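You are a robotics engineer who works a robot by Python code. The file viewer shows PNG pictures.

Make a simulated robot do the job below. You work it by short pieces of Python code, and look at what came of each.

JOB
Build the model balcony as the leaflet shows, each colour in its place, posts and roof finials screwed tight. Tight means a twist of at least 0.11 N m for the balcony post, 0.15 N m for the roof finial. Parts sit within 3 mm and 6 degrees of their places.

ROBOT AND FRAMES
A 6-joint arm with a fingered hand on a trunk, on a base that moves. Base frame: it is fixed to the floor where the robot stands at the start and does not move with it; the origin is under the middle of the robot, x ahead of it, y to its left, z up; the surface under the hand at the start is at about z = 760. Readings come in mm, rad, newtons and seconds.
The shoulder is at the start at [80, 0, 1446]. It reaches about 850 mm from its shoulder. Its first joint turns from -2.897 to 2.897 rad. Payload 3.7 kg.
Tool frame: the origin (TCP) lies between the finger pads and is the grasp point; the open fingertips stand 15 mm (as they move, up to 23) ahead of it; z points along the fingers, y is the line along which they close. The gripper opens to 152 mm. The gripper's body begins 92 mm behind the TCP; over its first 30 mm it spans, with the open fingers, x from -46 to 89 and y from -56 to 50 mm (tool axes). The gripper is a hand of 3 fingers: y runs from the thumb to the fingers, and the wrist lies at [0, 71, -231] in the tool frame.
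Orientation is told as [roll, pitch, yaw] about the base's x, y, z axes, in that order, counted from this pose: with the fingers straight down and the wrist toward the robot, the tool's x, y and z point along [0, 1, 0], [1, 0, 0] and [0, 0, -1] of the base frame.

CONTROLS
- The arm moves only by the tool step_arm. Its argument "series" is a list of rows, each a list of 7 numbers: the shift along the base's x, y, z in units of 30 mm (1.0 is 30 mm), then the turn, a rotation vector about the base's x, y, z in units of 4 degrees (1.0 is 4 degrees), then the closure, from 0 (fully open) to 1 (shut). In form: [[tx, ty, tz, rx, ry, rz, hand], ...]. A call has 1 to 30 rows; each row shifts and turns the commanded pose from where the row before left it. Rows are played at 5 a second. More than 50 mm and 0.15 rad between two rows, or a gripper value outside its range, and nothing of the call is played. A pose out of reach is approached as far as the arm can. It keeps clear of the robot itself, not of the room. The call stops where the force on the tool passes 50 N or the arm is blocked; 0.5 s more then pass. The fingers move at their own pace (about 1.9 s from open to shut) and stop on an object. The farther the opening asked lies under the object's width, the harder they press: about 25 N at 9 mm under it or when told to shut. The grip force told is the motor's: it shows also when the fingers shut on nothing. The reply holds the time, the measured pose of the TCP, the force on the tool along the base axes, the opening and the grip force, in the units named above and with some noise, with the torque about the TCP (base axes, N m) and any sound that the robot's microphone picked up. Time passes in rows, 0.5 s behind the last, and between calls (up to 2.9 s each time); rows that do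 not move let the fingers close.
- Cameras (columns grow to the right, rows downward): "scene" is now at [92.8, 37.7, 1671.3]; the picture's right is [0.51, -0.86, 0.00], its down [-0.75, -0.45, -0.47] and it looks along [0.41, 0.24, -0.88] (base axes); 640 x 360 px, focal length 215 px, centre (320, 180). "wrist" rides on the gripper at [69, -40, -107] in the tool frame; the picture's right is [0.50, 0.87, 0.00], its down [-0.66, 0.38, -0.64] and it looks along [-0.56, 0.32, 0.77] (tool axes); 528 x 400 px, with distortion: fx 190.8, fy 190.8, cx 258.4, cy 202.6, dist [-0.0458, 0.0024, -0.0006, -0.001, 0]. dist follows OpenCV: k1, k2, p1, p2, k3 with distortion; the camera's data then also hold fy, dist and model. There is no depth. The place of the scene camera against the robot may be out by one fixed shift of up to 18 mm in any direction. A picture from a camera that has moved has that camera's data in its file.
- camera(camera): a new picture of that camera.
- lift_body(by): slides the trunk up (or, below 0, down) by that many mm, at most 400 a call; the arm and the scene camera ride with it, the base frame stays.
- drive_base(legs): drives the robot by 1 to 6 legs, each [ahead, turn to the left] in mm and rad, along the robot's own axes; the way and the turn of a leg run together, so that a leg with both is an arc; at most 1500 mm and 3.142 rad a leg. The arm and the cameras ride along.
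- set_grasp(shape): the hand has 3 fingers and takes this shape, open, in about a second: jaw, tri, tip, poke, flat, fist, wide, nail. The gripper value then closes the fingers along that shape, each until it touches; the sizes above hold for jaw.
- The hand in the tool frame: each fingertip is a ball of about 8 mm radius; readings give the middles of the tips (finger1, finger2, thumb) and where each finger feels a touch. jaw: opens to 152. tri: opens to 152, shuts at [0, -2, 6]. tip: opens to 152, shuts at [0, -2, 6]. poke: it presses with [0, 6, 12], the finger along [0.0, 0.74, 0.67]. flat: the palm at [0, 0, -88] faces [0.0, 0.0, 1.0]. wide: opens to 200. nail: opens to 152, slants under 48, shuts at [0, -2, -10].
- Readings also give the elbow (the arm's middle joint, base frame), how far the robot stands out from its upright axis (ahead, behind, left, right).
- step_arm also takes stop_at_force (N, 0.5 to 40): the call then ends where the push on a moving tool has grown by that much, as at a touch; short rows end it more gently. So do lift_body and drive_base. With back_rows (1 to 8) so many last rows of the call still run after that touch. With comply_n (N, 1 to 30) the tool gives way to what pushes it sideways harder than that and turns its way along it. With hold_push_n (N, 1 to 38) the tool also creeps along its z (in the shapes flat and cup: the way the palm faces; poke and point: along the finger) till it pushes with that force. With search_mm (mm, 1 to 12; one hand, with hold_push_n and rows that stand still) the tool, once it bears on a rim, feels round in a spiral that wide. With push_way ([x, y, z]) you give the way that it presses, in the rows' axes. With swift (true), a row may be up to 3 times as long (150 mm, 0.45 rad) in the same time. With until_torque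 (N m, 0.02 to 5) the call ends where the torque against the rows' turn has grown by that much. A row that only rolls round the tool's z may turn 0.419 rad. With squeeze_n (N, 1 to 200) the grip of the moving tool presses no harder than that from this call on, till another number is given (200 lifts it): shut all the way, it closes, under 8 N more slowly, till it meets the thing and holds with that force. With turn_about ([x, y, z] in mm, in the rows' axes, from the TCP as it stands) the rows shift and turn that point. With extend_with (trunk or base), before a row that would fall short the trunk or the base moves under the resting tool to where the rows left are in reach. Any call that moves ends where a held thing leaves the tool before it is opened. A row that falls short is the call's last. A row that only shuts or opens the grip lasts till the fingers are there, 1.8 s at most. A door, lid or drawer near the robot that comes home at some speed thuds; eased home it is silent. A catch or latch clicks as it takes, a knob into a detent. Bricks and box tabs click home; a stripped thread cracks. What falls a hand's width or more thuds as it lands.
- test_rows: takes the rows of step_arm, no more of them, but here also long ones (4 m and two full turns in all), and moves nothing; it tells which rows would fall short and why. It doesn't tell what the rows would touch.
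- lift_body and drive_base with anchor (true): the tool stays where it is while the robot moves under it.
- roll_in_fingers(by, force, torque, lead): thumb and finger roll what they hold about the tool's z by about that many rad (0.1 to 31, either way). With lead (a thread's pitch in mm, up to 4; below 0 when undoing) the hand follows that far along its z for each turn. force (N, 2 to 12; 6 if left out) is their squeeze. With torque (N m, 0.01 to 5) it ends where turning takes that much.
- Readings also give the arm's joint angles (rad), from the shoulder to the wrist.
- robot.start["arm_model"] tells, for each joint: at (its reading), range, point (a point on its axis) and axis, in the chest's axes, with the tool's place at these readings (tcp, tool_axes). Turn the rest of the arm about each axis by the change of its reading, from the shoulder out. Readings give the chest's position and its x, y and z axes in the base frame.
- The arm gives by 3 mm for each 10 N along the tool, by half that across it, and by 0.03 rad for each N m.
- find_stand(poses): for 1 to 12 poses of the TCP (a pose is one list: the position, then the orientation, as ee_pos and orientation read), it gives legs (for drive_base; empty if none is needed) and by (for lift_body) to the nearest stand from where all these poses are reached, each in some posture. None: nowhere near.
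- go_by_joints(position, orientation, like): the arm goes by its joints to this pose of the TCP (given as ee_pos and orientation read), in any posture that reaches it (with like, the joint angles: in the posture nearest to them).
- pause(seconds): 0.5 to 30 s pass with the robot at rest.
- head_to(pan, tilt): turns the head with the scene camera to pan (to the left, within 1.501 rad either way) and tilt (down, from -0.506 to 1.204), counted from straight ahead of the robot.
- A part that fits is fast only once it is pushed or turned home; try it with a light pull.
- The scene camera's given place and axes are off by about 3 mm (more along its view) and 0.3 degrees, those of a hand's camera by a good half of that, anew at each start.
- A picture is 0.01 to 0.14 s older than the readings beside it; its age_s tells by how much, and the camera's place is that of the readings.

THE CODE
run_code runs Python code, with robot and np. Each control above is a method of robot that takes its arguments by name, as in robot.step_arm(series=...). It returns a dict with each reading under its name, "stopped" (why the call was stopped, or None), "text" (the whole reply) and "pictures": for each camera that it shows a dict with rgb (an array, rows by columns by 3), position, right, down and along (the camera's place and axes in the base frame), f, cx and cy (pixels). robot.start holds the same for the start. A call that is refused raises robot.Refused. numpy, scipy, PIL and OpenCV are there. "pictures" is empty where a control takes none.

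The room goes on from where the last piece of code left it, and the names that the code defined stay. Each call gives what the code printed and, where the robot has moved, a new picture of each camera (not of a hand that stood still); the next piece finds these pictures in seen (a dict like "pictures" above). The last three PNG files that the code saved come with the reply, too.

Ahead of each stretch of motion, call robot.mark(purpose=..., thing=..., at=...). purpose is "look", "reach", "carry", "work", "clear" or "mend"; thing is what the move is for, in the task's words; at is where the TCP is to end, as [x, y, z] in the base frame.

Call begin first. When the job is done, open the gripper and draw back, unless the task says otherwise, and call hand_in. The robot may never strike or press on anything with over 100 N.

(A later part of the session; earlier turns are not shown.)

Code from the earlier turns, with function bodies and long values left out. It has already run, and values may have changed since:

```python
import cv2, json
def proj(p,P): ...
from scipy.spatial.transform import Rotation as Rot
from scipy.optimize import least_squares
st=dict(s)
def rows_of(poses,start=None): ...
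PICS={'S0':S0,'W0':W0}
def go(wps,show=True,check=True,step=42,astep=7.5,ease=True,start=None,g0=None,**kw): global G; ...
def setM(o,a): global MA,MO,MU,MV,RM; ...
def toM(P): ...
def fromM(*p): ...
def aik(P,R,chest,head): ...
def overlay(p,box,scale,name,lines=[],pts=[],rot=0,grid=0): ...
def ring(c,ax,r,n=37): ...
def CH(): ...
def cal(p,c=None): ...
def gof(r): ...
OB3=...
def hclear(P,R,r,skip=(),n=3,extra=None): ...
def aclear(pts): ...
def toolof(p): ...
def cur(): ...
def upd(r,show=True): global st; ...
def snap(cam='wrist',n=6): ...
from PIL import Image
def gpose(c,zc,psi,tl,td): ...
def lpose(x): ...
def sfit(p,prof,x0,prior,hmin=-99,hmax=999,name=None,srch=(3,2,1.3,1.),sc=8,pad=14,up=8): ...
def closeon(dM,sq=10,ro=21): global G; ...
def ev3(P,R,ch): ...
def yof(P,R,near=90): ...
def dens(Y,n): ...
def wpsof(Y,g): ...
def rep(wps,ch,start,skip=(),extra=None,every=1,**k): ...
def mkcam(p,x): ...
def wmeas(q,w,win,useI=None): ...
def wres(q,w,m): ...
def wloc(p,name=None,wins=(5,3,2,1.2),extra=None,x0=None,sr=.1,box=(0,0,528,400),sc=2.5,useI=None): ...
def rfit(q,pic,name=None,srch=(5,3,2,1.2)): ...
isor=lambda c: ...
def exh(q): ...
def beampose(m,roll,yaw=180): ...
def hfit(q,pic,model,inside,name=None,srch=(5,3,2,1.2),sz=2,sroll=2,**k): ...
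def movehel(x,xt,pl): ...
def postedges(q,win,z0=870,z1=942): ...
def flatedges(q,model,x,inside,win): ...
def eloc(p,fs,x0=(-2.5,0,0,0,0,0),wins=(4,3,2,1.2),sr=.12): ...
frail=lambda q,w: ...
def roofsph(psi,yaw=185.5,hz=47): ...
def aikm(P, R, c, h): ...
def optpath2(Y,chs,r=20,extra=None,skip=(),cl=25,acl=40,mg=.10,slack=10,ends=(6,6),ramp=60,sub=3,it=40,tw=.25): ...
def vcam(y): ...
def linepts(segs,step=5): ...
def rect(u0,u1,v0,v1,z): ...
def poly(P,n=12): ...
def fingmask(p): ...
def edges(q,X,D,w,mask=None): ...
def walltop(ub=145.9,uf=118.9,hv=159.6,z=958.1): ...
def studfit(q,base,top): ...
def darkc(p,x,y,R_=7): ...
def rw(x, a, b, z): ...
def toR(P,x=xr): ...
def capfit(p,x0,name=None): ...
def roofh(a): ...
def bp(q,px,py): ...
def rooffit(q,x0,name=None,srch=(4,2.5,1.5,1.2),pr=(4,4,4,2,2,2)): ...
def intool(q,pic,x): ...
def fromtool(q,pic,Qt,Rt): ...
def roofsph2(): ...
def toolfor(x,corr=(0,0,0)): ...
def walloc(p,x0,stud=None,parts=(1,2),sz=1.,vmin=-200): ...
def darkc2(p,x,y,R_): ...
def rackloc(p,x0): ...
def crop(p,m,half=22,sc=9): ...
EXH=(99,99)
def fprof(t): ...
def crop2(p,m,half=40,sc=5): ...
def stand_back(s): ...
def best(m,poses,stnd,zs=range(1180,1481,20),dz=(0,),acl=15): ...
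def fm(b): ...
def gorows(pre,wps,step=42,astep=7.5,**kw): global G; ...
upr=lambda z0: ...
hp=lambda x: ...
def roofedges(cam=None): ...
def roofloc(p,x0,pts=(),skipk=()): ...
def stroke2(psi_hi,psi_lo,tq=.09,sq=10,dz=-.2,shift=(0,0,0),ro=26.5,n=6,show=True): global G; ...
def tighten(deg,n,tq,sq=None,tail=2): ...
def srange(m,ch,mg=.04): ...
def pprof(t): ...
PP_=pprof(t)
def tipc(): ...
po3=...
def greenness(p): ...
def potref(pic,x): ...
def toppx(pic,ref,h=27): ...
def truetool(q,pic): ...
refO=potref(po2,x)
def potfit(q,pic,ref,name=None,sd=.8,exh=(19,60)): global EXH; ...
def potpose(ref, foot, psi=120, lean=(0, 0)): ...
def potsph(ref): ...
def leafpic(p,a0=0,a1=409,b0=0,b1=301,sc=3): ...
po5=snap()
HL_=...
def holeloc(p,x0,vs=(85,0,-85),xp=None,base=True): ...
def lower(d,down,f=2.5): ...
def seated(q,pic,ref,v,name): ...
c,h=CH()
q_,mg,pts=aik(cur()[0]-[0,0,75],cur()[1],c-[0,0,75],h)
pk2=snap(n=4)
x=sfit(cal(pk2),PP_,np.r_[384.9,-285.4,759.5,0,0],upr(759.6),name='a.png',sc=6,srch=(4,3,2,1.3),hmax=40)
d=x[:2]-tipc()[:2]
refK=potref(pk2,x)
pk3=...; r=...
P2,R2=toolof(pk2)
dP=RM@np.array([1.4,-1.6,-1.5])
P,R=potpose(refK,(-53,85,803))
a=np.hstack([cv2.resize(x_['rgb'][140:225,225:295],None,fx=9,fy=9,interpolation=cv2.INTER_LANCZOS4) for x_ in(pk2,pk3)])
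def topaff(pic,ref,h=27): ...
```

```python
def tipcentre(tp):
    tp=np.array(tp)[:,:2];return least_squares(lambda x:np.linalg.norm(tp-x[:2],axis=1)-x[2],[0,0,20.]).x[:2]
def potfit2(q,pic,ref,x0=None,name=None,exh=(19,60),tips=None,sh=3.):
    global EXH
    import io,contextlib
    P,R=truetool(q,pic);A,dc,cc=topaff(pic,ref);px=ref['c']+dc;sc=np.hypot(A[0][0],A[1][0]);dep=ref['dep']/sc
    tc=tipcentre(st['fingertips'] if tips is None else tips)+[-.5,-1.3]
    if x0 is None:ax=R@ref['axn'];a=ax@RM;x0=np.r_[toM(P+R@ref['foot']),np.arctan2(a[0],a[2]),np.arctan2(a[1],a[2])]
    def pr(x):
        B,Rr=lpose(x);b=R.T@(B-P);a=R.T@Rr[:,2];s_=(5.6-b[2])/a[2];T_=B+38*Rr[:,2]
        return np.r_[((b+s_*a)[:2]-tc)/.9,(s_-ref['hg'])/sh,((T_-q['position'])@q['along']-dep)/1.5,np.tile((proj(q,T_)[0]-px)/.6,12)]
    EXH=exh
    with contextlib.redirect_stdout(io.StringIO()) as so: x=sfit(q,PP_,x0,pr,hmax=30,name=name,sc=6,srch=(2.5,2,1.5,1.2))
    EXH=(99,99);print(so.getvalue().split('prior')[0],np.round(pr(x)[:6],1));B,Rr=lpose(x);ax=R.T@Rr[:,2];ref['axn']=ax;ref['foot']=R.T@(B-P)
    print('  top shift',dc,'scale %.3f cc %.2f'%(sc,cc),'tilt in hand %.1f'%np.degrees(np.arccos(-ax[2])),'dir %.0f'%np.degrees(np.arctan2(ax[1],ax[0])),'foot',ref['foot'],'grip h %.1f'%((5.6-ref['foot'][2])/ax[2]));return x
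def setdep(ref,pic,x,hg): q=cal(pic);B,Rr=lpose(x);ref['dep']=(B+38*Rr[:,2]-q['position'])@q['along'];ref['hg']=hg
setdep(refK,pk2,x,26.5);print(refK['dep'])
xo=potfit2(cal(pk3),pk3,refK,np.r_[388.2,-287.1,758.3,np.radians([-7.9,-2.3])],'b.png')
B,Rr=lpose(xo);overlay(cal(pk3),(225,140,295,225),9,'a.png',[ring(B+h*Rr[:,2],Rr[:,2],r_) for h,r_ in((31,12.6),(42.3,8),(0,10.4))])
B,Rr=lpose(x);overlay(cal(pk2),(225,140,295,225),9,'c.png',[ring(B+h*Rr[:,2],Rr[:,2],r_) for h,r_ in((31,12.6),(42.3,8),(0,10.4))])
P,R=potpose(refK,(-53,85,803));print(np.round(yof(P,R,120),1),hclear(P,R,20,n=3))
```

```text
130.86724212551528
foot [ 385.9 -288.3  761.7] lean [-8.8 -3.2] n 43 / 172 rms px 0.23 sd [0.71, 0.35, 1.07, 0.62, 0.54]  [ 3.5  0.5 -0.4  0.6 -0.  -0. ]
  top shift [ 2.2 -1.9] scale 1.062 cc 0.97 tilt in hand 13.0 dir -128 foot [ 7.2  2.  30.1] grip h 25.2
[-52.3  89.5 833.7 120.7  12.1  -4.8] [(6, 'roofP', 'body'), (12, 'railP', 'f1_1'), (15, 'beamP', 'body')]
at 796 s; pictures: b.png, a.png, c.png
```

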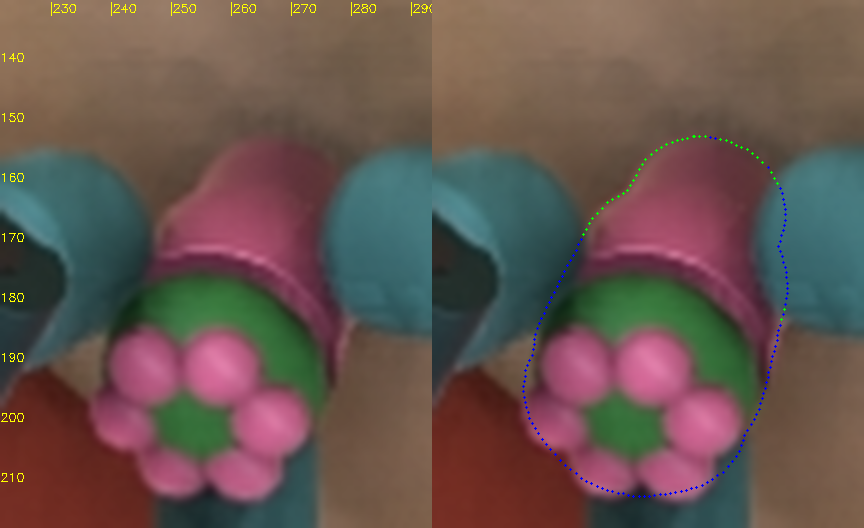

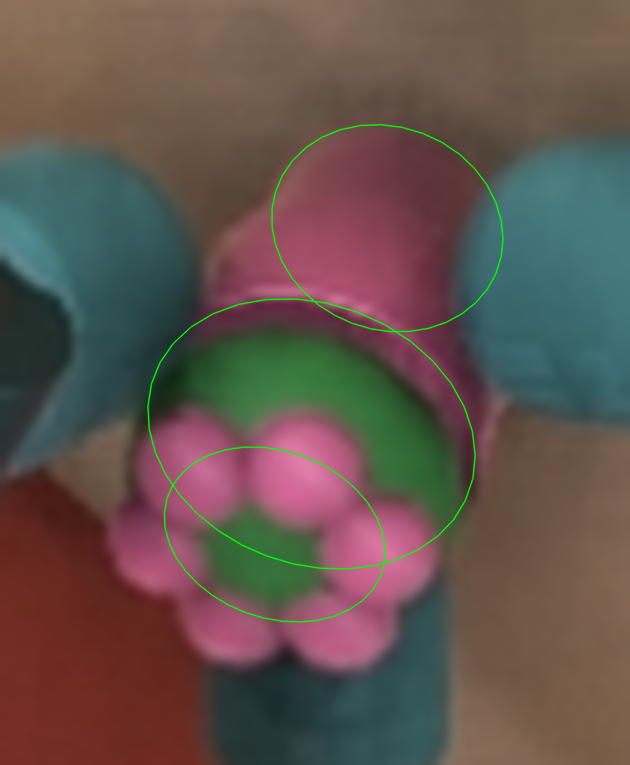

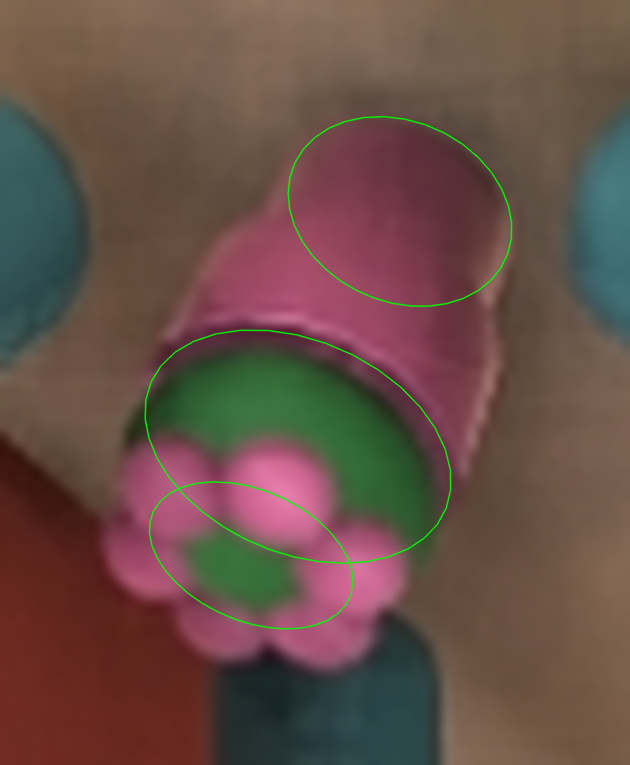

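```python
robot.mark(purpose='carry',thing='pink flower pot',at=gpose((-53,85),799,120,15,0)[0].tolist())
r=upd(robot.lift_body(by=float(min(76,st['trunk travel left (down, up)'][1]))))
pk4=snap(n=4);PICS['pk4']=pk4;xo=potfit2(cal(pk4),pk4,refK,name='a.png');print(st['trunk travel left (down, up)'])
OB3.pop('pink',None)
for ps in (115,120,125,130):
    for ln in (0,-3):
        out=[]
        for zf in (775,800):
            P,R=potpose(refK,(-53,85,zf),ps,(ln,0));out.append((ev3(P,R,CH()),hclear(P,R,20,n=3,skip=('base',))[:2]))
        print(ps,ln,np.round(yof(P,R,120)[3:],1),out)
```

```text
t 797.4 M [ 382.9 -284.7  867.7] F [ 0.3  0.3 -0.3] T [-0.01, 0.04, 0.03] w 26.5 gf 8.9 stop: None
    fingertips: [[16.7, 10.1, 6.4], [-15.5, 8.9, 5.9], [0.6, -21.3, 5.0]] | touch: [[13.3, 7.1, 6.9], [-10.8, 4.8, 6.1], [0.0, -14.7, 4.2]]
foot [ 387.4 -286.9  835.5] lean [-8.5 -2.6] n 47 / 170 rms px 0.28 sd [0.84, 0.42, 1.3, 0.72, 0.63]  [ 2.1  0.7  0.2  1.7 -0.1 -0.1]
  top shift [ 2.2 -2. ] scale 1.058 cc 0.97 tilt in hand 12.8 dir -131 foot [ 6.3  2.1 32. ] grip h 27.0
[-838.0, 2.0]
115 0 [115.7  11.7  -5.1] [('0.12/e85/l297', [(6, 'railP', 'f1_1'), (10, 'postLb', 'f1_1')]), ('0.10/e84/l277', [(6, 'roofP', 'body'), (10, 'railP', 'f1_1')])]
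115 -3 [115.5  14.7  -5.1] [('0.06/e79/l306', [(10, 'railP', 'f1_1'), (14, 'postLb', 'f1_1')]), ('0.10/e79/l283', [(13, 'railP', 'f1_1'), (14, 'roofP', 'body')])]
120 0 [120.6  12.1  -4.1] [('0.21/e82/l289', [(10, 'railP', 'f2_1'), (14, 'postLb', 'f1_1')]), ('0.12/e82/l273', [(7, 'roofP', 'body'), (13, 'railP', 'f1_1')])]
120 -3 [120.4  15.1  -4.1] [('0.15/e76/l297', [(14, 'railP', 'f1_1'), (18, 'postLb', 'f1_1')]), ('0.11/e77/l279', [(15, 'roofP', 'body'), (16, 'railP', 'f1_1')])]
125 0 [125.4  12.4  -3. ] [('0.26/e79/l282', [(7, 'railP', 'f2_1'), (15, 'b54', 'f2_1')]), ('0.14/e79/l269', [(8, 'roofP', 'body'), (12, 'railP', 'f2_1')])]
125 -3 [125.3  15.4  -3.1] [('0.23/e74/l290', [(12, 'railP', 'f2_1'), (19, 'b54', 'f2_1')]), ('0.13/e75/l275', [(15, 'railP', 'f2_1'), (16, 'roofP', 'body')])]
130 0 [130.3  12.6  -2. ] [('0.28/e77/l276', [(4, 'railP', 'f2_1'), (12, 'b54', 'f2_1')]), ('0.16/e77/l265', [(9, 'railP', 'f2_1'), (9, 'roofP', 'body')])]
130 -3 [130.2  15.6  -2. ] [('0.27/e72/l283', [(8, 'railP', 'f2_1'), (17, 'b54', 'f2_1')]), ('0.15/e73/l270', [(13, 'railP', 'f2_1'), (17, 'roofP', 'body')])]
at 797 s; pictures: scene, wrist, a.png
```

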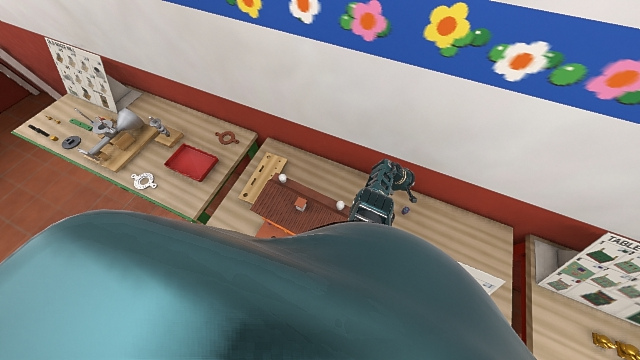

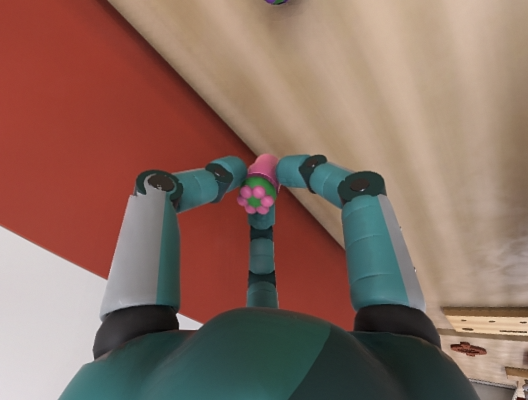

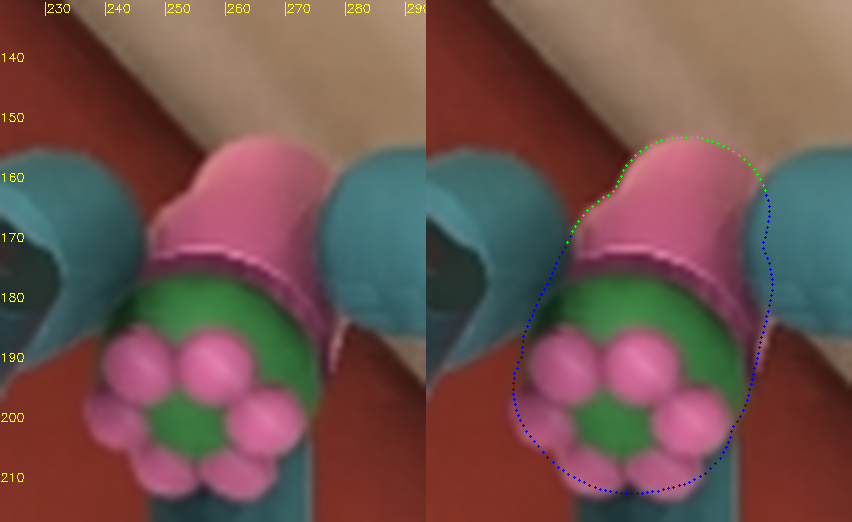

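```python
LK=(-2.5,0)
Pe,Re=potpose(refK,(-54,85,801),122,LK);ye=yof(Pe,Re,120);y0=yof(*cur(),near=110);print(np.round(y0,1),np.round(ye,1))
Y=[y0,[300,-200,960,130,12,0],[200,-110,1050,155,5,0],[80,60,1075,180,2,0],[-50,100,1020,170,5,0],[-90,90,920,140,12,-2],ye]
Y=[y0,[310,-170,950,130,12,0],[220,-20,1040,160,5,0],[110,70,1065,185,2,0],[-30,95,1030,180,4,0],[-90,90,930,145,11,-2],ye]
Yc=optpath2(dens(Y,12),CH(),r=20,extra=potsph(refK),cl=24,acl=35,mg=.08,slack=6,ends=(18,10),it=30,tw=.3,ramp=50)
print(np.round(Yc).astype(int))
rep(wpsof(Yc[1:],1),CH(),cur(),every=2,g0=1,extra=potsph(refK))
```

```text
[ 382.9 -284.7  867.7  110.4   19.8   -3.6] [-55.8  88.6 833.4 122.4  14.7  -3.7]
cost 11.4 in 26 s, 29 it
[[ 383 -285  868  110   20   -4]
 [ 341 -222  909  121   14   -2]
 [ 298 -159  950  131   10   -1]
 [ 252  -97  990  141    7    0]
 [ 201  -38 1026  149    5    2]
 [ 143   16 1053  156    4    4]
 [  70   57 1061  161    4    7]
 [ -11   84 1044  163    4   10]
 [ -74  101  996  161    6   12]
 [-103  107  931  153    8   11]
 [ -89  102  874  140   11    5]
 [ -56   89  833  122   15   -4]]
0 [372, -268, 879, 113, 18, -3] lim 0.28 dq 0.00 e281 (91, 'leaf') [(38, 'room', 'f1_1'), (85, 'table', 'held')]
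2 [332, -209, 918, 123, 13, -2] lim 0.76 dq 0.20 e228 (98, 'leaf') [(75, 'room', 'f1_1'), (117, 'roofP', 'f0_0')]
4 [291, -149, 956, 133, 9, -1] lim 0.68 dq 0.13 e198 (125, 'finR') [(78, 'roofP', 'f0_1'), (84, 'finR', 'f0_0')]
6 [247, -91, 993, 142, 7, 0] lim 0.51 dq 0.10 e178 (132, 'roofP') [(46, 'finR', 'f0_1'), (65, 'roofP', 'f0_1')]
8 [199, -35, 1027, 150, 5, 2] lim 0.35 dq 0.09 e162 (134, 'roofP') [(50, 'roofP', 'held'), (58, 'wall', 'held')]
10 [141, 17, 1054, 156, 4, 4] lim 0.22 dq 0.10 e145 (138, 'roofP') [(46, 'chimP', 'f0_2'), (51, 'roofP3', 'held')]
12 [70, 57, 1061, 161, 4, 7] lim 0.12 dq 0.12 e117 (146, 'roofP') [(32, 'chimP', 'held'), (46, 'roofP3', 'held')]
14 [-6, 82, 1045, 163, 4, 10] lim 0.08 dq 0.13 e91 (156, 'roofP') [(41, 'roofP2', 'held'), (43, 'roofP', 'held')]
16 [-71, 100, 999, 162, 6, 12] lim 0.08 dq 0.19 e78 (163, 'roofP') [(36, 'roofP', 'f2_2'), (51, 'beamP', 'f2_2')]
18 [-103, 107, 927, 152, 8, 11] lim 0.08 dq 0.20 e71 (167, 'roofP') [(30, 'roofP', 'f2_1'), (43, 'beamP', 'f2_1')]
20 [-87, 101, 871, 139, 11, 5] lim 0.09 dq 0.17 e70 (159, 'roofP') [(33, 'roofP', 'f2_0'), (42, 'beamP', 'f2_0')]
22 [-63, 91, 838, 125, 14, -2] lim 0.11 dq 0.19 e74 (115, 'roofP') [(18, 'base', 'held'), (20, 'roofP', 'body')]
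23 [-56, 89, 833, 122, 15, -4] lim 0.11 dq 0.09 e76 (105, 'roofP') [(14, 'base', 'held'), (15, 'roofP', 'body')]
at 797 s; pictures: none, as the robot has not moved
```

```python
r=go(wpsof(Yc[1:],1))
pk5=snap();PICS['pk5']=pk5
q=mkcam(pk5,np.array([0,-1,0,0,0,0.]))
overlay(q,(0,0,528,400),2.2,'a.png',HL_[:3],grid=40)
```

```text
t 802.6 M [-55.6  87.9 834.9] F [ 0.7 -0.2 -0.8] T [0.0, 0.01, -0.02] w 25.6 gf 9.2 stop: None
    fingertips: [[16.7, 10.1, 6.4], [-15.5, 8.9, 5.9], [-0.5, -20.1, 5.1]] | touch: [[11.7, 7.5, 6.9], [-11.7, 6.1, 5.7], [0.2, -14.7, 4.2]]
at 803 s; pictures: scene, wrist, a.png
```

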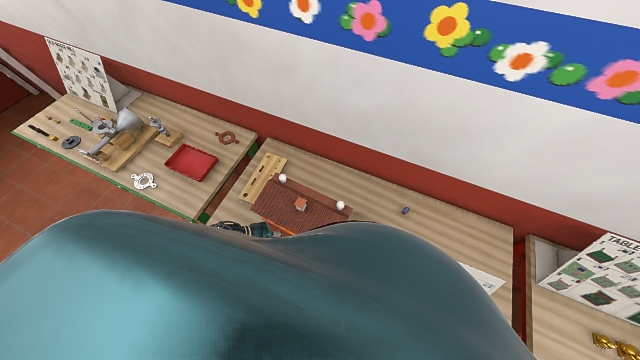

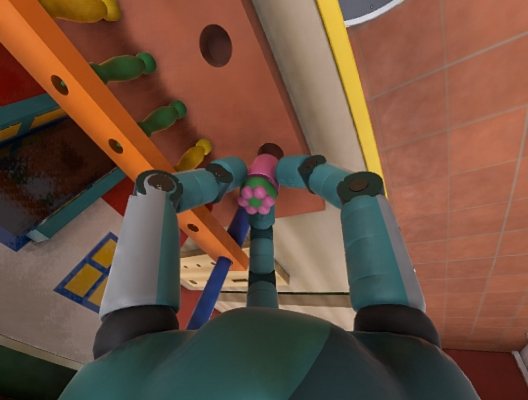

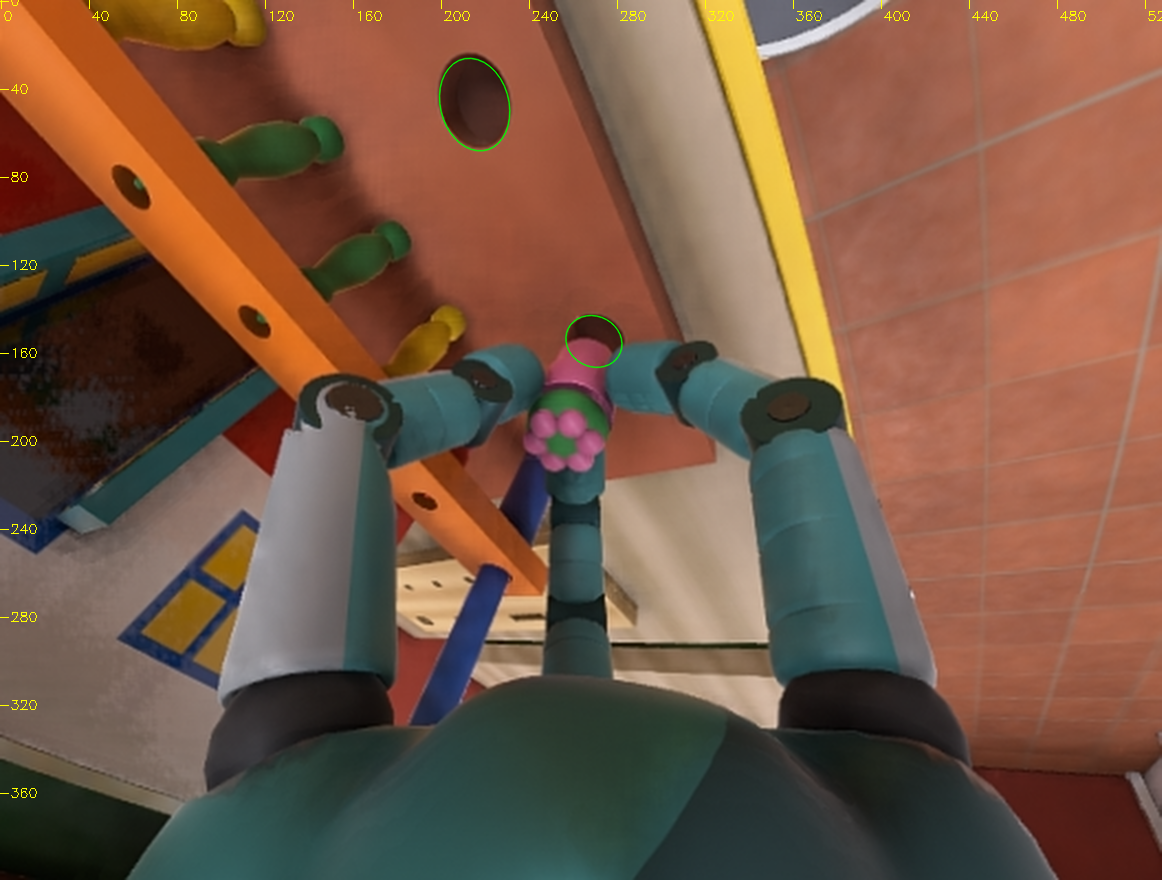

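```python
qh=holeloc(pk5,np.array([0,0,0,0,0,0.]),vs=(85,0));overlay(qh,(230,125,305,225),8,'b.png',HL_[:3],grid=10)
xo=potfit2(qh,pk5,refK,name='a.png',exh=(17,60));print(toM(truetool(qh,pk5)[0]),toM(cur()[0]))
print(qh['x'],(xo[:2]-toM(qh['position'])[:2])/(toM(qh['position'])[2]-xo[2]))
```

```text
corr [1.43, -0.49, -1.51, -0.01, -0.03, 0.12] {85: (22, 0.07, 0.16), 0: (48, 0.08, 0.1)} sd [0.42, 0.37, 0.41, 0.12, 0.12, 0.14]
foot [-53.2  84.8 802.5] lean [-4.3  1.9] n 44 / 171 rms px 0.27 sd [0.45, 0.34, 0.97, 0.47, 0.57]  [ 2.   0.1  0.2  0.3 -0.  -0. ]
  top shift [ 3.  -1.6] scale 1.038 cc 0.95 tilt in hand 10.7 dir -136 foot [ 5.9  1.3 32.2] grip h 27.1
[-55.9  89.1 834.8] [-55.6  87.9 834.9]
[ 1.4 -0.5 -1.5 -0.  -0.   0.1] [0.5 0.5]
at 803 s; pictures: b.png, a.png
```

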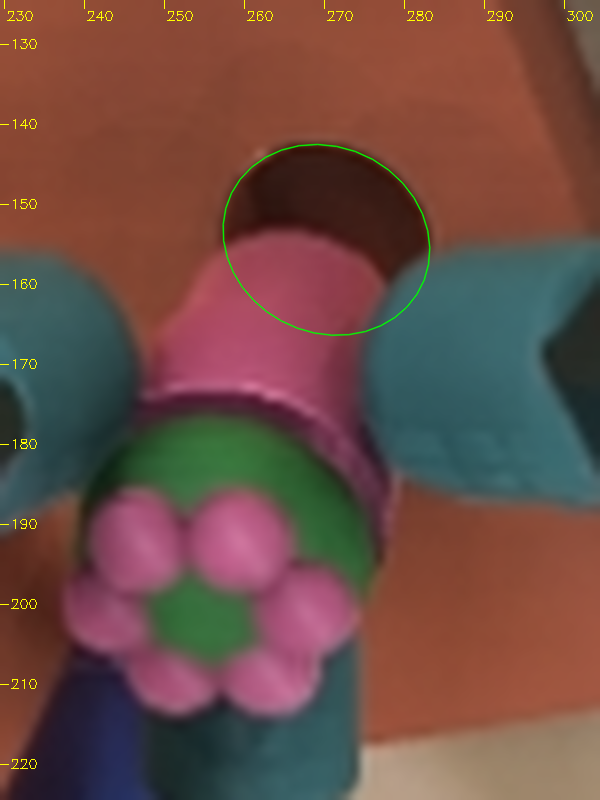

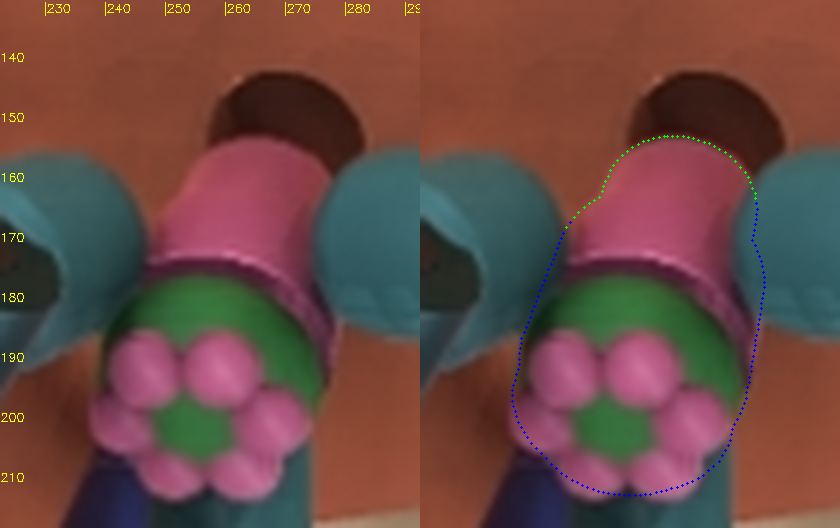

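```python
def lowerto(xo,q,pic,tgt,lean,zend,f=2.5):
    B,Rr=lpose(xo);Pt,Rt=truetool(q,pic);P,R=cur();At=RM@np.r_[np.radians(lean),1];At/=np.linalg.norm(At);D=Rot.from_rotvec(np.cross(Rr[:,2],At)).as_matrix()
    Bt=fromM(tgt[0],tgt[1],xo[2]-3);P1=P+(Bt+D@(Pt-B)-Pt);rows=rows_of([(P1,D@R,1)]);down=xo[2]-3-zend
    n=int(np.ceil((down-8)/3.));rows+=[[0,0,-4/30,0,0,0,1]]*2+[[0,0,-(down-8)/n/30,0,0,0,1]]*n
    print('first row',np.round(toM(P1)-toM(P),1),np.round(yof(P1,D@R,120)[3:],1),hclear(P1,D@R,20,n=2),ev3(P1,D@R,CH()),ev3(P1-[0,0,down],D@R,CH()))
    return upd(robot.step_arm(series=rows,stop_at_force=f))
r=lowerto(xo,qh,pk5,(-52.9,85),(-3,0.3),771.5)
pk6=snap();PICS['pk6']=pk6
qh6=holeloc(pk6,qh['x'],vs=(0,));overlay(qh6,(220,125,310,225),8,'b.png',HL_[:3],grid=10);print(topaff(pk6,refK));Pt,Rt=truetool(qh6,pk6);print('foot',toM(Pt+Rt@refK['foot']))
```

```text
first row [ 1.  -0.7 -2.8] [122.4  13.5  -2.3] [(11, 'roofP', 'body'), (15, 'railP', 'f2_1')] 0.12/e79/l268 0.27/e78/l283
t 805.3 M [-55.1  87.7 806.7] F [-0.3 -0.4  1.1] T [-0.01, -0.01, -0.02] w 26.0 gf 9.1 stop: stopped in row 10: the force on the tool changed by as much as was asked; the commanded pose now lies on the row's line, as far along as the tool got
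    fingertips: [[17.5, 10.2, 4.8], [-14.7, 9.3, 6.2], [-0.5, -20.1, 5.1]] | touch: [[11.6, 5.7, 7.0], [-11.1, 5.8, 5.8], [-0.4, -14.7, 3.8]] | stopped in row 10: the force on the tool changed by as much as was asked; the commanded pose now lies on the row's line, as far along as the tool got
corr [2.14, -1.42, -2.7, 0.0, 0.0, 0.0] {0: (48, 0.02, 0.11)} sd [0.36, 0.3, 0.56, 0.12, 0.12, 0.12]
([[1.0540000200271606, 0.09600000083446503], [-0.05400000140070915, 1.0440000295639038]], array([ 2.5, -1.3]), 0.956)
foot [-52.9  84.6 772.9]
at 805 s; pictures: scene, wrist, b.png
```

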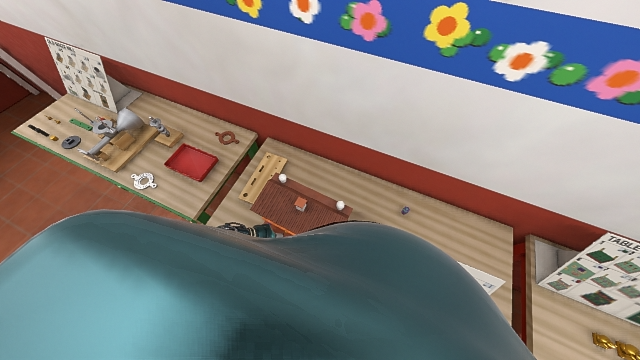

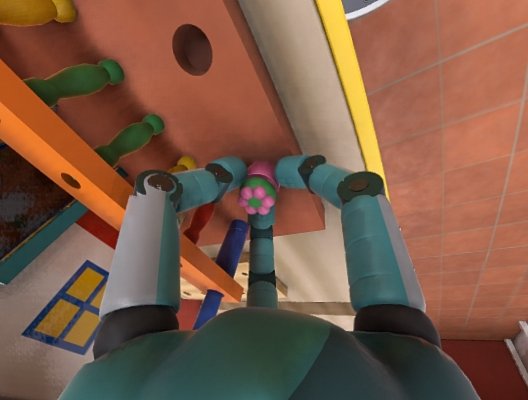

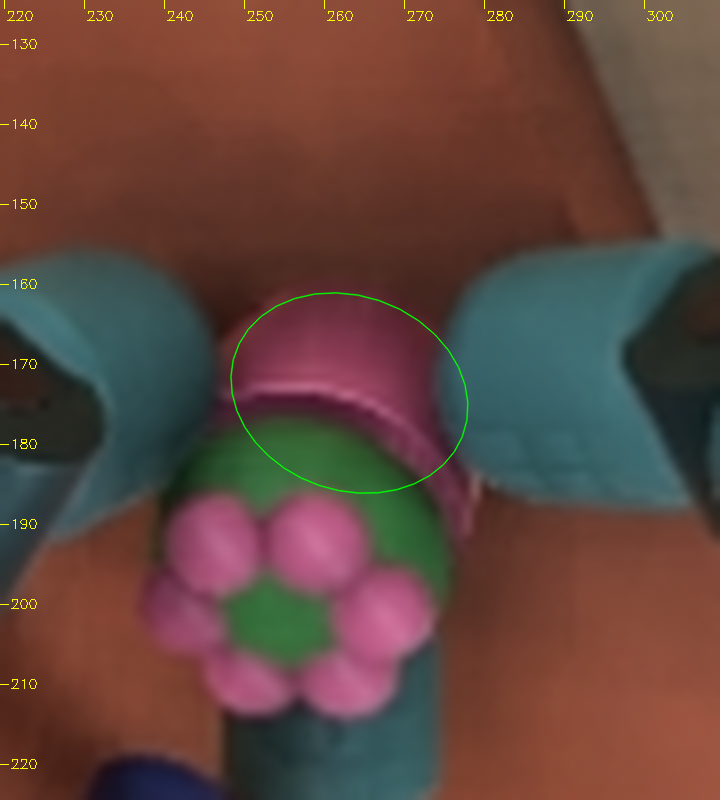

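```python
robot.mark(purpose='clear',thing='pink flower pot',at=(cur()[0]+[0,0,32]).tolist())
g=gof(27.5)
r=upd(robot.step_arm(series=[[0,0,.6/30,0,0,0,g],[0,0,2/30,0,0,0,g]]));G=g
pk7=snap();PICS['pk7']=pk7
qh7=holeloc(pk7,qh6['x'],vs=(0,));seated(qh7,pk7,refK,85,'a.png')
OB3['pinkP']=('c',(-53,85),13.2,773,821)
for ps,zc in((75,1388),(80,1395),(70,1378),(75,1392)):
    P,R=gpose((325.7,-373.3),784.5,ps,20,ps-120);c,h=CH();q_,mg,pts=aik(P,R,np.r_[c[:2],zc],h);print(ps,zc,round(mg,2),aclear(pts) if q_ is not None else '',hclear(P,R,29,skip=('purple','table'),n=2))
print(CH()[0][2])
```

```text
t 806.9 M [-55.3  87.9 808.2] F [-1.4  0.4  0.4] T [0.03, -0.01, 0.05] w 38.3 gf 0.0 stop: None
    fingertips: [[25.2, 14.7, 5.6], [-24.2, 13.9, 6.3], [-0.2, -28.0, 6.0]] | touch: [[21.7, 17.1, 15.8], -, -]
corr [2.18, -0.97, -1.83, -0.0, -0.01, -0.01] {0: (48, -0.02, 0.1)} sd [0.36, 0.3, 0.56, 0.12, 0.12, 0.12]
side offset at top -0.3, foot z 771.3 cc 0.96
75 1388 0.06 (33, 'leaf') [(65, 'room', 'f1_1'), (88, 'wedge4', 'cam')]
80 1395 0.13 (24, 'leaf') [(67, 'room', 'f1_1'), (87, 'wedge4', 'cam')]
70 1378 0.02 (39, 'leaf') [(63, 'room', 'f1_1'), (90, 'wedge4', 'cam')]
75 1392 -0.01 (41, 'leaf') [(65, 'room', 'f1_1'), (88, 'wedge4', 'cam')]
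1477.4
at 807 s; pictures: scene, wrist, a.png
```

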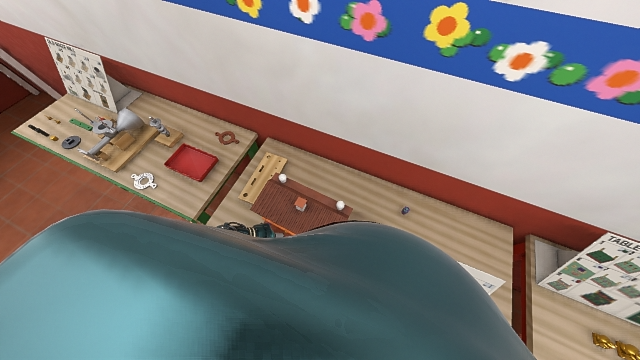

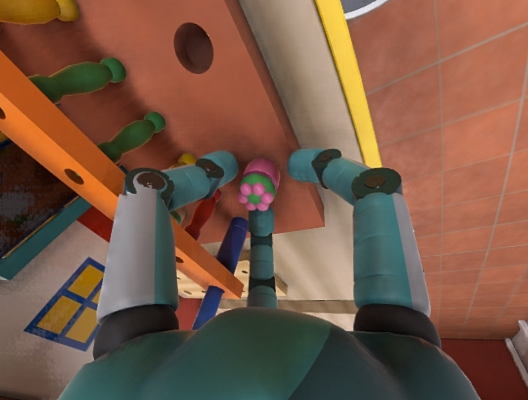

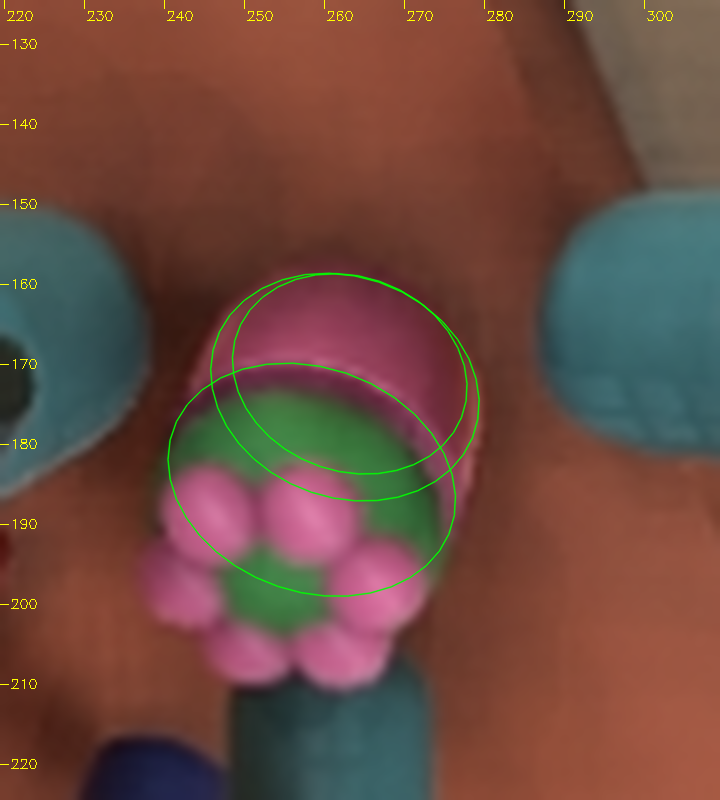

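```python
Ph,Rh=gpose((325.7,-373.3),784.5+87,78,20,-42);yh=yof(Ph,Rh,near=80);c,h=CH();print(np.round(yh,1),ev3(Ph,Rh,CH()),aclear(aik(Ph-[0,0,87],Rh,c-[0,0,87],h)[2]))
y0=yof(*cur(),near=120);ys=y0+[-4,0,30,1,1.5,0];print(np.round(y0,1))
Y=np.vstack([ys,Yc[-2:3:-1],[262,-130,985,130,9,-3],[300,-250,930,104,12,-8],yh])
Yu=optpath2(dens(Y,13),CH(),r=29,cl=24,acl=35,mg=.08,slack=5,ends=(4,18),it=30,tw=.3,ramp=50)
print(np.round(Yu).astype(int))
rep(wpsof(Yu,gof(29)),CH(),cur(),every=2,g0=gof(28))
```

```text
[ 324.2 -371.9  877.1   78.    14.9  -13.4] 0.13/e301/l98 (24, 'leaf')
[-55.3  87.9 808.2 122.4  13.3  -2.1]
cost 12.0 in 25 s, 29 it
[[ -59   88  838  123   15   -2]
 [ -88   98  874  139   11    7]
 [-108   98  927  151    8   13]
 [ -89   89  983  158    6   15]
 [ -26   67 1033  159    6   13]
 [  50   31 1061  156    5   10]
 [ 120  -17 1063  148    4    6]
 [ 179  -70 1041  139    4    2]
 [ 226 -127 1009  128    4   -1]
 [ 261 -187  973  116    6   -3]
 [ 287 -248  939  104    8   -6]
 [ 307 -310  907   91   11   -9]
 [ 324 -372  877   78   15  -13]]
0 [-58, 88, 833, 123, 14, -2] lim 0.12 dq 0.00 e76 (107, 'roofP') [(7, 'pinkP', 'f2_2'), (14, 'railP', 'f2_1')]
2 [-81, 95, 865, 135, 12, 5] lim 0.09 dq 0.15 e71 (151, 'roofP') [(30, 'roofP', 'f2_0'), (32, 'pinkP', 'f2_2')]
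4 [-106, 99, 914, 149, 9, 12] lim 0.08 dq 0.19 e72 (166, 'roofP') [(27, 'roofP', 'f2_1'), (39, 'beamP', 'f2_1')]
6 [-85, 88, 988, 159, 6, 15] lim 0.07 dq 0.20 e78 (164, 'roofP') [(27, 'roofP', 'f2_2'), (43, 'beamP', 'f2_2')]
8 [-21, 65, 1035, 159, 6, 13] lim 0.08 dq 0.17 e83 (160, 'roofP') [(40, 'chimP', 'f2_2'), (46, 'roofP2', 'f2_2')]
10 [50, 31, 1061, 156, 5, 10] lim 0.08 dq 0.15 e102 (149, 'roofP') [(27, 'chimP', 'f2_2'), (65, 'roofP3', 'f2_2')]
12 [118, -16, 1063, 148, 4, 6] lim 0.10 dq 0.13 e131 (138, 'roofP') [(30, 'chimP', 'f0_2'), (64, 'roofP3', 'f0_2')]
14 [177, -68, 1042, 139, 4, 2] lim 0.19 dq 0.10 e156 (133, 'roofP') [(38, 'finR', 'f0_2'), (58, 'roofP', 'f0_2')]
16 [225, -127, 1009, 128, 4, -1] lim 0.30 dq 0.11 e177 (131, 'roofP') [(30, 'finR', 'f0_1'), (48, 'roofP', 'f0_2')]
18 [262, -190, 972, 115, 6, -4] lim 0.42 dq 0.12 e199 (128, 'leaf') [(54, 'roofP', 'f0_1'), (64, 'wall', 'f0_1')]
20 [290, -258, 934, 102, 8, -7] lim 0.54 dq 0.14 e225 (101, 'leaf') [(89, 'leaf', 'cam'), (93, 'roofP', 'f0_1')]
22 [311, -325, 900, 88, 12, -10] lim 0.53 dq 0.18 e259 (89, 'leaf') [(76, 'room', 'f1_1'), (84, 'purple', 'f2_2')]
24 [324, -372, 877, 78, 15, -13] lim 0.13 dq 0.16 e301 (99, 'leaf') [(48, 'purple', 'f0_2'), (66, 'room', 'f1_1')]
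at 807 s; pictures: none, as the robot has not moved
```

```python
P,R=cur();g=gof(28)
robot.mark(purpose='reach',thing='purple flower pot',at=gpose((325.7,-373.3),784.5,78,20,-42)[0].tolist())
r=gorows([(P+[0,0,11],R,g)],wpsof(Yu,gof(29.5)),step=42)
pu1=snap();PICS['pu1']=pu1
x=sfit(cal(pu1),PP_,np.r_[325.7,-373.3,759,0,0],upr(759.5),name='b.png',sc=7,srch=(6,4,3,2,1.3),hmax=40);print(tipc(),np.round(yof(*cur()),1),st['trunk travel left (down, up)'])
```

```text
t 812.6 M [ 324.6 -371.1  879.1] F [-0.1  0.4 -0.3] T [-0.01, -0.04, -0.02] w 40.6 gf 0.1 stop: None
    fingertips: [[26.0, 14.8, 6.6], [-26.2, 14.5, 6.6], [0.4, -28.9, 5.4]]
foot [ 325.  -371.8  759.5] lean [0.1 0.1] n 63 / 117 rms px 0.45 sd [0.27, 0.16, 0.49, 0.33, 0.29] prior [-0.0, 0.3, 0.4]
[ 326.1 -372.5  873.5] [ 324.6 -371.1  879.1   77.7   14.9  -13.5] [-838.0, 2.0]
at 813 s; pictures: scene, wrist, b.png
```

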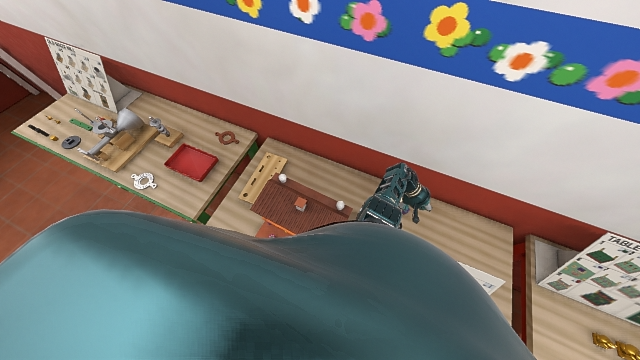

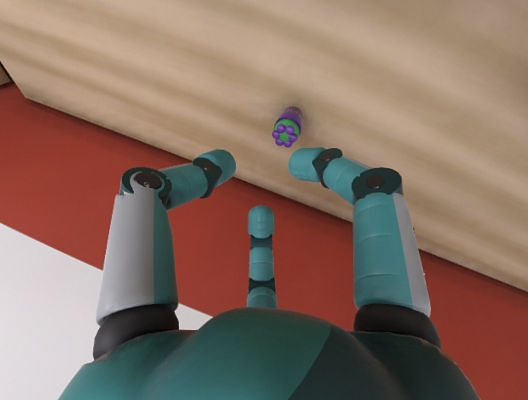

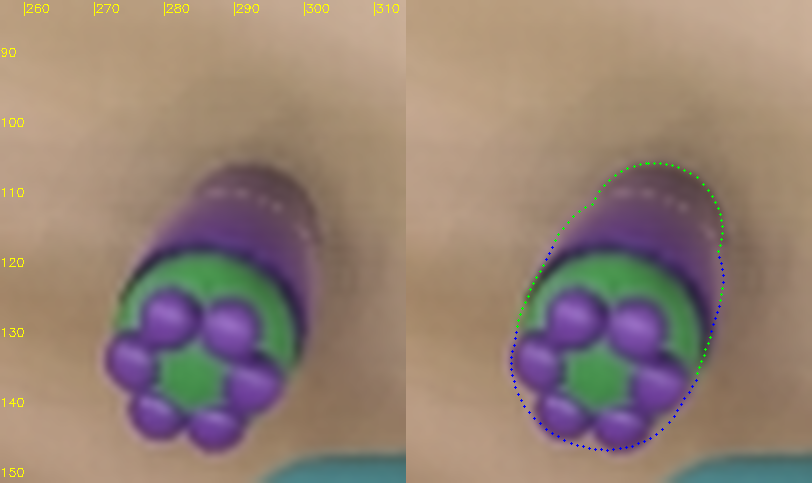

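```python
c,h=CH();q_,mg,pts=aik(cur()[0]-[0,0,88],cur()[1],c-[0,0,88],h);print(mg,aclear(pts),toM(pts[1]),toM(st['elbow']))
r=upd(robot.lift_body(by=-88))
pu2=snap(n=4);PICS['pu2']=pu2;x=sfit(cal(pu2),PP_,np.r_[325,-371.8,759.5,0,0],upr(759.6),name='a.png',sc=6,srch=(4,3,2,1.3),hmax=40);d=x[:2]-tipc()[:2];dz=float(np.clip(x[2]+24.8-tipc()[2],-3,1.5));print(d,dz,tipc())
refU=potref(pu2,x);setdep(refU,pu2,x,25)
if np.linalg.norm(d)<3.5 and not r['stopped']:
    dd=RM@np.array([*d,dz])/30
    r=upd(robot.step_arm(series=[[*dd.tolist(),0,0,0,gof(26)],[0,0,0,0,0,0,1]],squeeze_n=8.5));G=1
    pu3=snap(n=4);PICS['pu3']=pu3;xo=potfit2(cal(pu3),pu3,refU,x+[0,0,0,0,0],'b.png')
```

```text
0.14750570550741665 (24, 'leaf') [  54.6 -231.6 1127.3] [  51.2 -231.8 1212.4]
t 814.1 M [ 324.2 -372.5  791.6] F [0.2 0.3 0. ] T [-0.0, 0.02, 0.02] w 40.6 gf 0.0 stop: None
    fingertips: [[26.0, 14.8, 6.6], [-26.2, 14.5, 6.6], [0.4, -28.9, 5.4]]
foot [ 324.7 -373.   759.4] lean [-0.2 -0.7] n 115 / 178 rms px 0.36 sd [0.34, 0.12, 0.42, 0.4, 0.3] prior [-0.4, -0.6, -2.4]
[-1.1  0.9] -1.8025884005968464 [ 325.8 -373.9  786. ]
t 815.7 M [ 322.7 -371.8  790.3] F [ 0.   0.3 -0.2] T [0.0, 0.01, 0.01] w 25.7 gf 6.2 stop: None
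    fingertips: [[17.2, 10.4, 5.6], [-16.9, 10.4, 5.4], [0.4, -20.5, 5.9]] | touch: [[12.1, 7.2, 7.8], [-12.6, 6.5, 5.2], [-0.1, -14.6, 5.1]]
foot [ 325.1 -374.   759.4] lean [-2.1  1.1] n 43 / 178 rms px 0.44 sd [0.5, 0.19, 0.66, 0.71, 0.36]  [ 0.2  1.4  0.2  0.4 -0.  -0. ]
  top shift [-1.5  1.8] scale 1.007 cc 0.98 tilt in hand 17.9 dir -147 foot [ 6.5  3.9 30.1] grip h 25.7
at 816 s; pictures: scene, wrist, a.png, b.png
```

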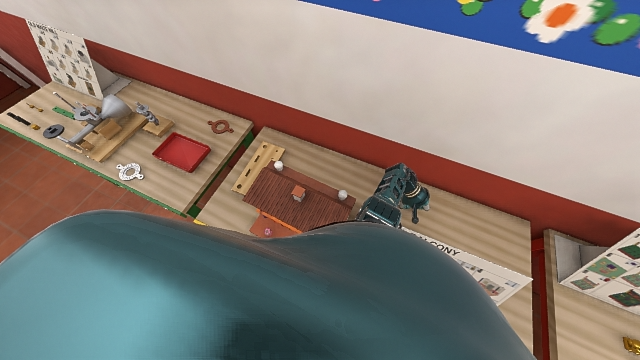

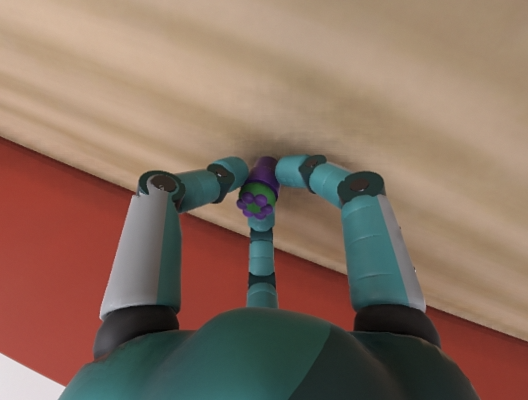

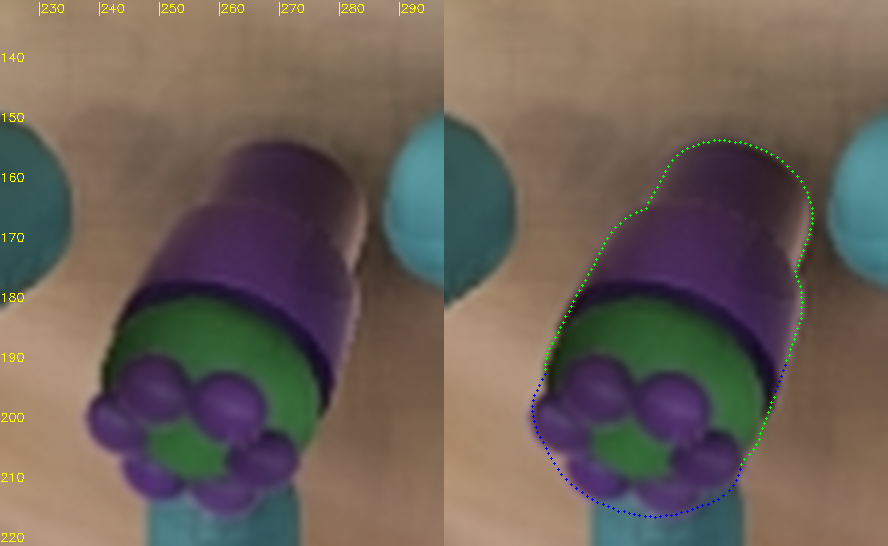

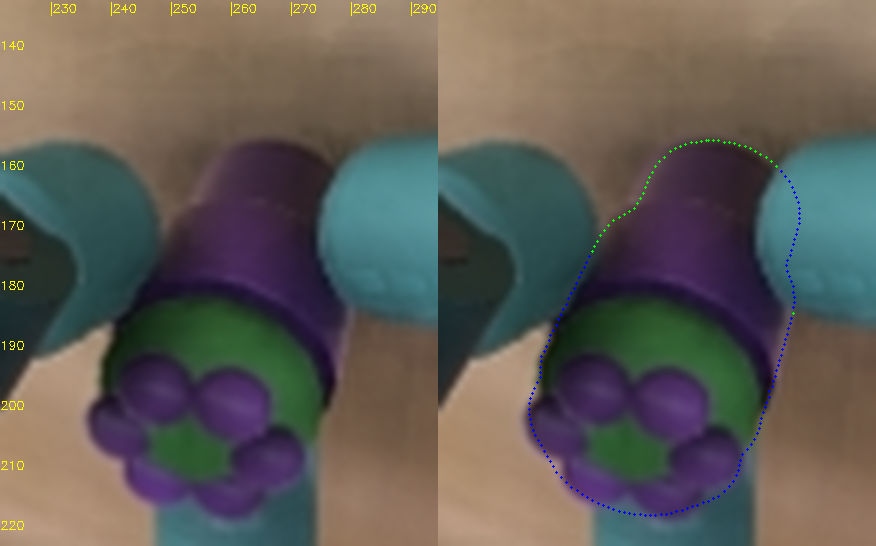

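```python
robot.mark(purpose='carry',thing='purple flower pot',at=gpose((-53,0),799,122,16,0)[0].tolist())
r=upd(robot.lift_body(by=float(min(89,st['trunk travel left (down, up)'][1]))))
pu4=snap(n=4);PICS['pu4']=pu4;xo=potfit2(cal(pu4),pu4,refU,name='a.png');OB3.pop('purple',None)
for ps in (120,124,128):
    out=[]
    for zf in (774,801):
        P,R=potpose(refU,(-53,0,zf),ps);out.append((ev3(P,R,CH()),hclear(P,R,20,n=2,skip=('base',))))
    print(ps,np.round(yof(P,R,120)[3:],1),out)
Pe,Re=potpose(refU,(-54,0,801),125);ye=yof(Pe,Re,120);y0=yof(*cur(),near=80)
Y=[y0,[290,-250,940,104,8,-6],[220,-130,1020,130,4,0],[110,-60,1065,150,4,6],[-30,0,1040,160,5,14],[-105,20,930,150,8,16],ye]
Yv=optpath2(dens(Y,12),CH(),r=20,extra=potsph(refU),cl=24,acl=35,mg=.07,slack=5,ends=(18,10),it=30,tw=.3,ramp=50)
print(np.round(Yv).astype(int))
rep(wpsof(Yv[1:],1),CH(),cur(),every=2,g0=1,extra=potsph(refU))
```

```text
t 817.4 M [ 323.  -371.1  877.4] F [ 0.2  0.9 -0.8] T [0.05, -0.01, 0.02] w 25.8 gf 6.1 stop: None
    fingertips: [[17.2, 10.4, 5.6], [-16.9, 10.4, 5.4], [0.4, -20.5, 5.9]] | touch: [[12.9, 7.0, 6.6], [-12.3, 7.7, 4.5], [0.6, -14.6, 5.3]]
foot [ 325.6 -373.4  846.4] lean [-2.1  1.1] n 47 / 178 rms px 0.41 sd [0.47, 0.2, 0.64, 0.7, 0.38]  [ 0.   1.3  0.3 -0.6 -0.1 -0.1]
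  top shift [-1.6  1.7] scale 0.994 cc 0.98 tilt in hand 17.7 dir -148 foot [ 6.4  3.7 30.3] grip h 25.9
120 [120.1  17.7  -0.7] [('0.13/e78/l234', [(17, 'railP', 'f1_1'), (25, 'b-54', 'f2_1')]), ('0.04/e78/l232', [(18, 'railP', 'f1_1'), (21, 'roofP', 'body')])]
124 [123.9  17.7   0.5] [('0.16/e77/l233', [(14, 'railP', 'f2_1'), (22, 'b-54', 'f2_1')]), ('0.07/e78/l231', [(16, 'railP', 'f2_1'), (21, 'roofP', 'body')])]
128 [127.8  17.6   1.7] [('0.19/e77/l232', [(11, 'railP', 'f2_1'), (20, 'b-54', 'f2_1')]), ('0.10/e78/l230', [(14, 'railP', 'f2_1'), (21, 'roofP', 'body')])]
cost 10.8 in 24 s, 29 it
[[ 323 -371  877   78   15  -14]
 [ 302 -311  916   90   11   -9]
 [ 277 -252  955  103    7   -6]
 [ 246 -195  997  115    5   -2]
 [ 205 -143 1035  126    4    1]
 [ 148  -98 1059  136    3    5]
 [  73  -65 1055  144    2    9]
 [  -8  -42 1037  149    2   13]
 [ -72  -26  997  150    3   16]
 [-101  -14  938  146    6   16]
 [ -87   -5  878  137   11   10]
 [ -56    0  832  125   18    1]]
0 [317, -354, 888, 81, 14, -12] lim 0.35 dq 0.00 e277 (91, 'leaf') [(80, 'room', 'f1_1'), (86, 'leaf', 'cam')]
2 [294, -292, 928, 95, 10, -8] lim 0.55 dq 0.20 e232 (95, 'leaf') [(82, 'leaf', 'cam'), (100, 'room', 'f1_1')]
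4 [266, -230, 971, 108, 7, -4] lim 0.42 dq 0.15 e203 (119, 'leaf') [(78, 'roofP', 'f0_1'), (88, 'wall', 'f0_1')]
6 [230, -172, 1015, 120, 5, -1] lim 0.28 dq 0.14 e180 (131, 'roofP') [(61, 'finR', 'f0_1'), (66, 'roofP', 'f0_2')]
8 [180, -119, 1050, 131, 3, 3] lim 0.14 dq 0.13 e155 (132, 'roofP') [(30, 'finR', 'held'), (56, 'roofP', 'held')]
10 [111, -81, 1058, 140, 3, 7] lim 0.08 dq 0.10 e112 (144, 'roofP') [(37, 'finR', 'held'), (43, 'roofP3', 'held')]
12 [35, -53, 1049, 146, 2, 11] lim 0.06 dq 0.14 e70 (176, 'roofP') [(29, 'chimP', 'f1_2'), (41, 'roofP2', 'held')]
14 [-39, -35, 1023, 149, 3, 14] lim 0.06 dq 0.21 e60 (210, 'roofP') [(28, 'roofP', 'held'), (43, 'beamP', 'held')]
16 [-94, -18, 966, 148, 4, 16] lim 0.04 dq 0.25 e88 (203, 'roofP') [(33, 'roofP', 'f2_1'), (49, 'beamP', 'f2_1')]
18 [-91, -7, 887, 139, 10, 11] lim 0.08 dq 0.23 e87 (171, 'roofP') [(31, 'roofP', 'f2_0'), (40, 'beamP', 'f2_0')]
20 [-64, 0, 838, 127, 16, 3] lim 0.08 dq 0.20 e79 (126, 'roofP') [(20, 'base', 'held'), (25, 'roofP', 'body')]
21 [-56, 0, 832, 125, 18, 1] lim 0.07 dq 0.08 e78 (116, 'roofP') [(14, 'base', 'held'), (20, 'railP', 'f2_1')]
at 817 s; pictures: scene, wrist, a.png
```

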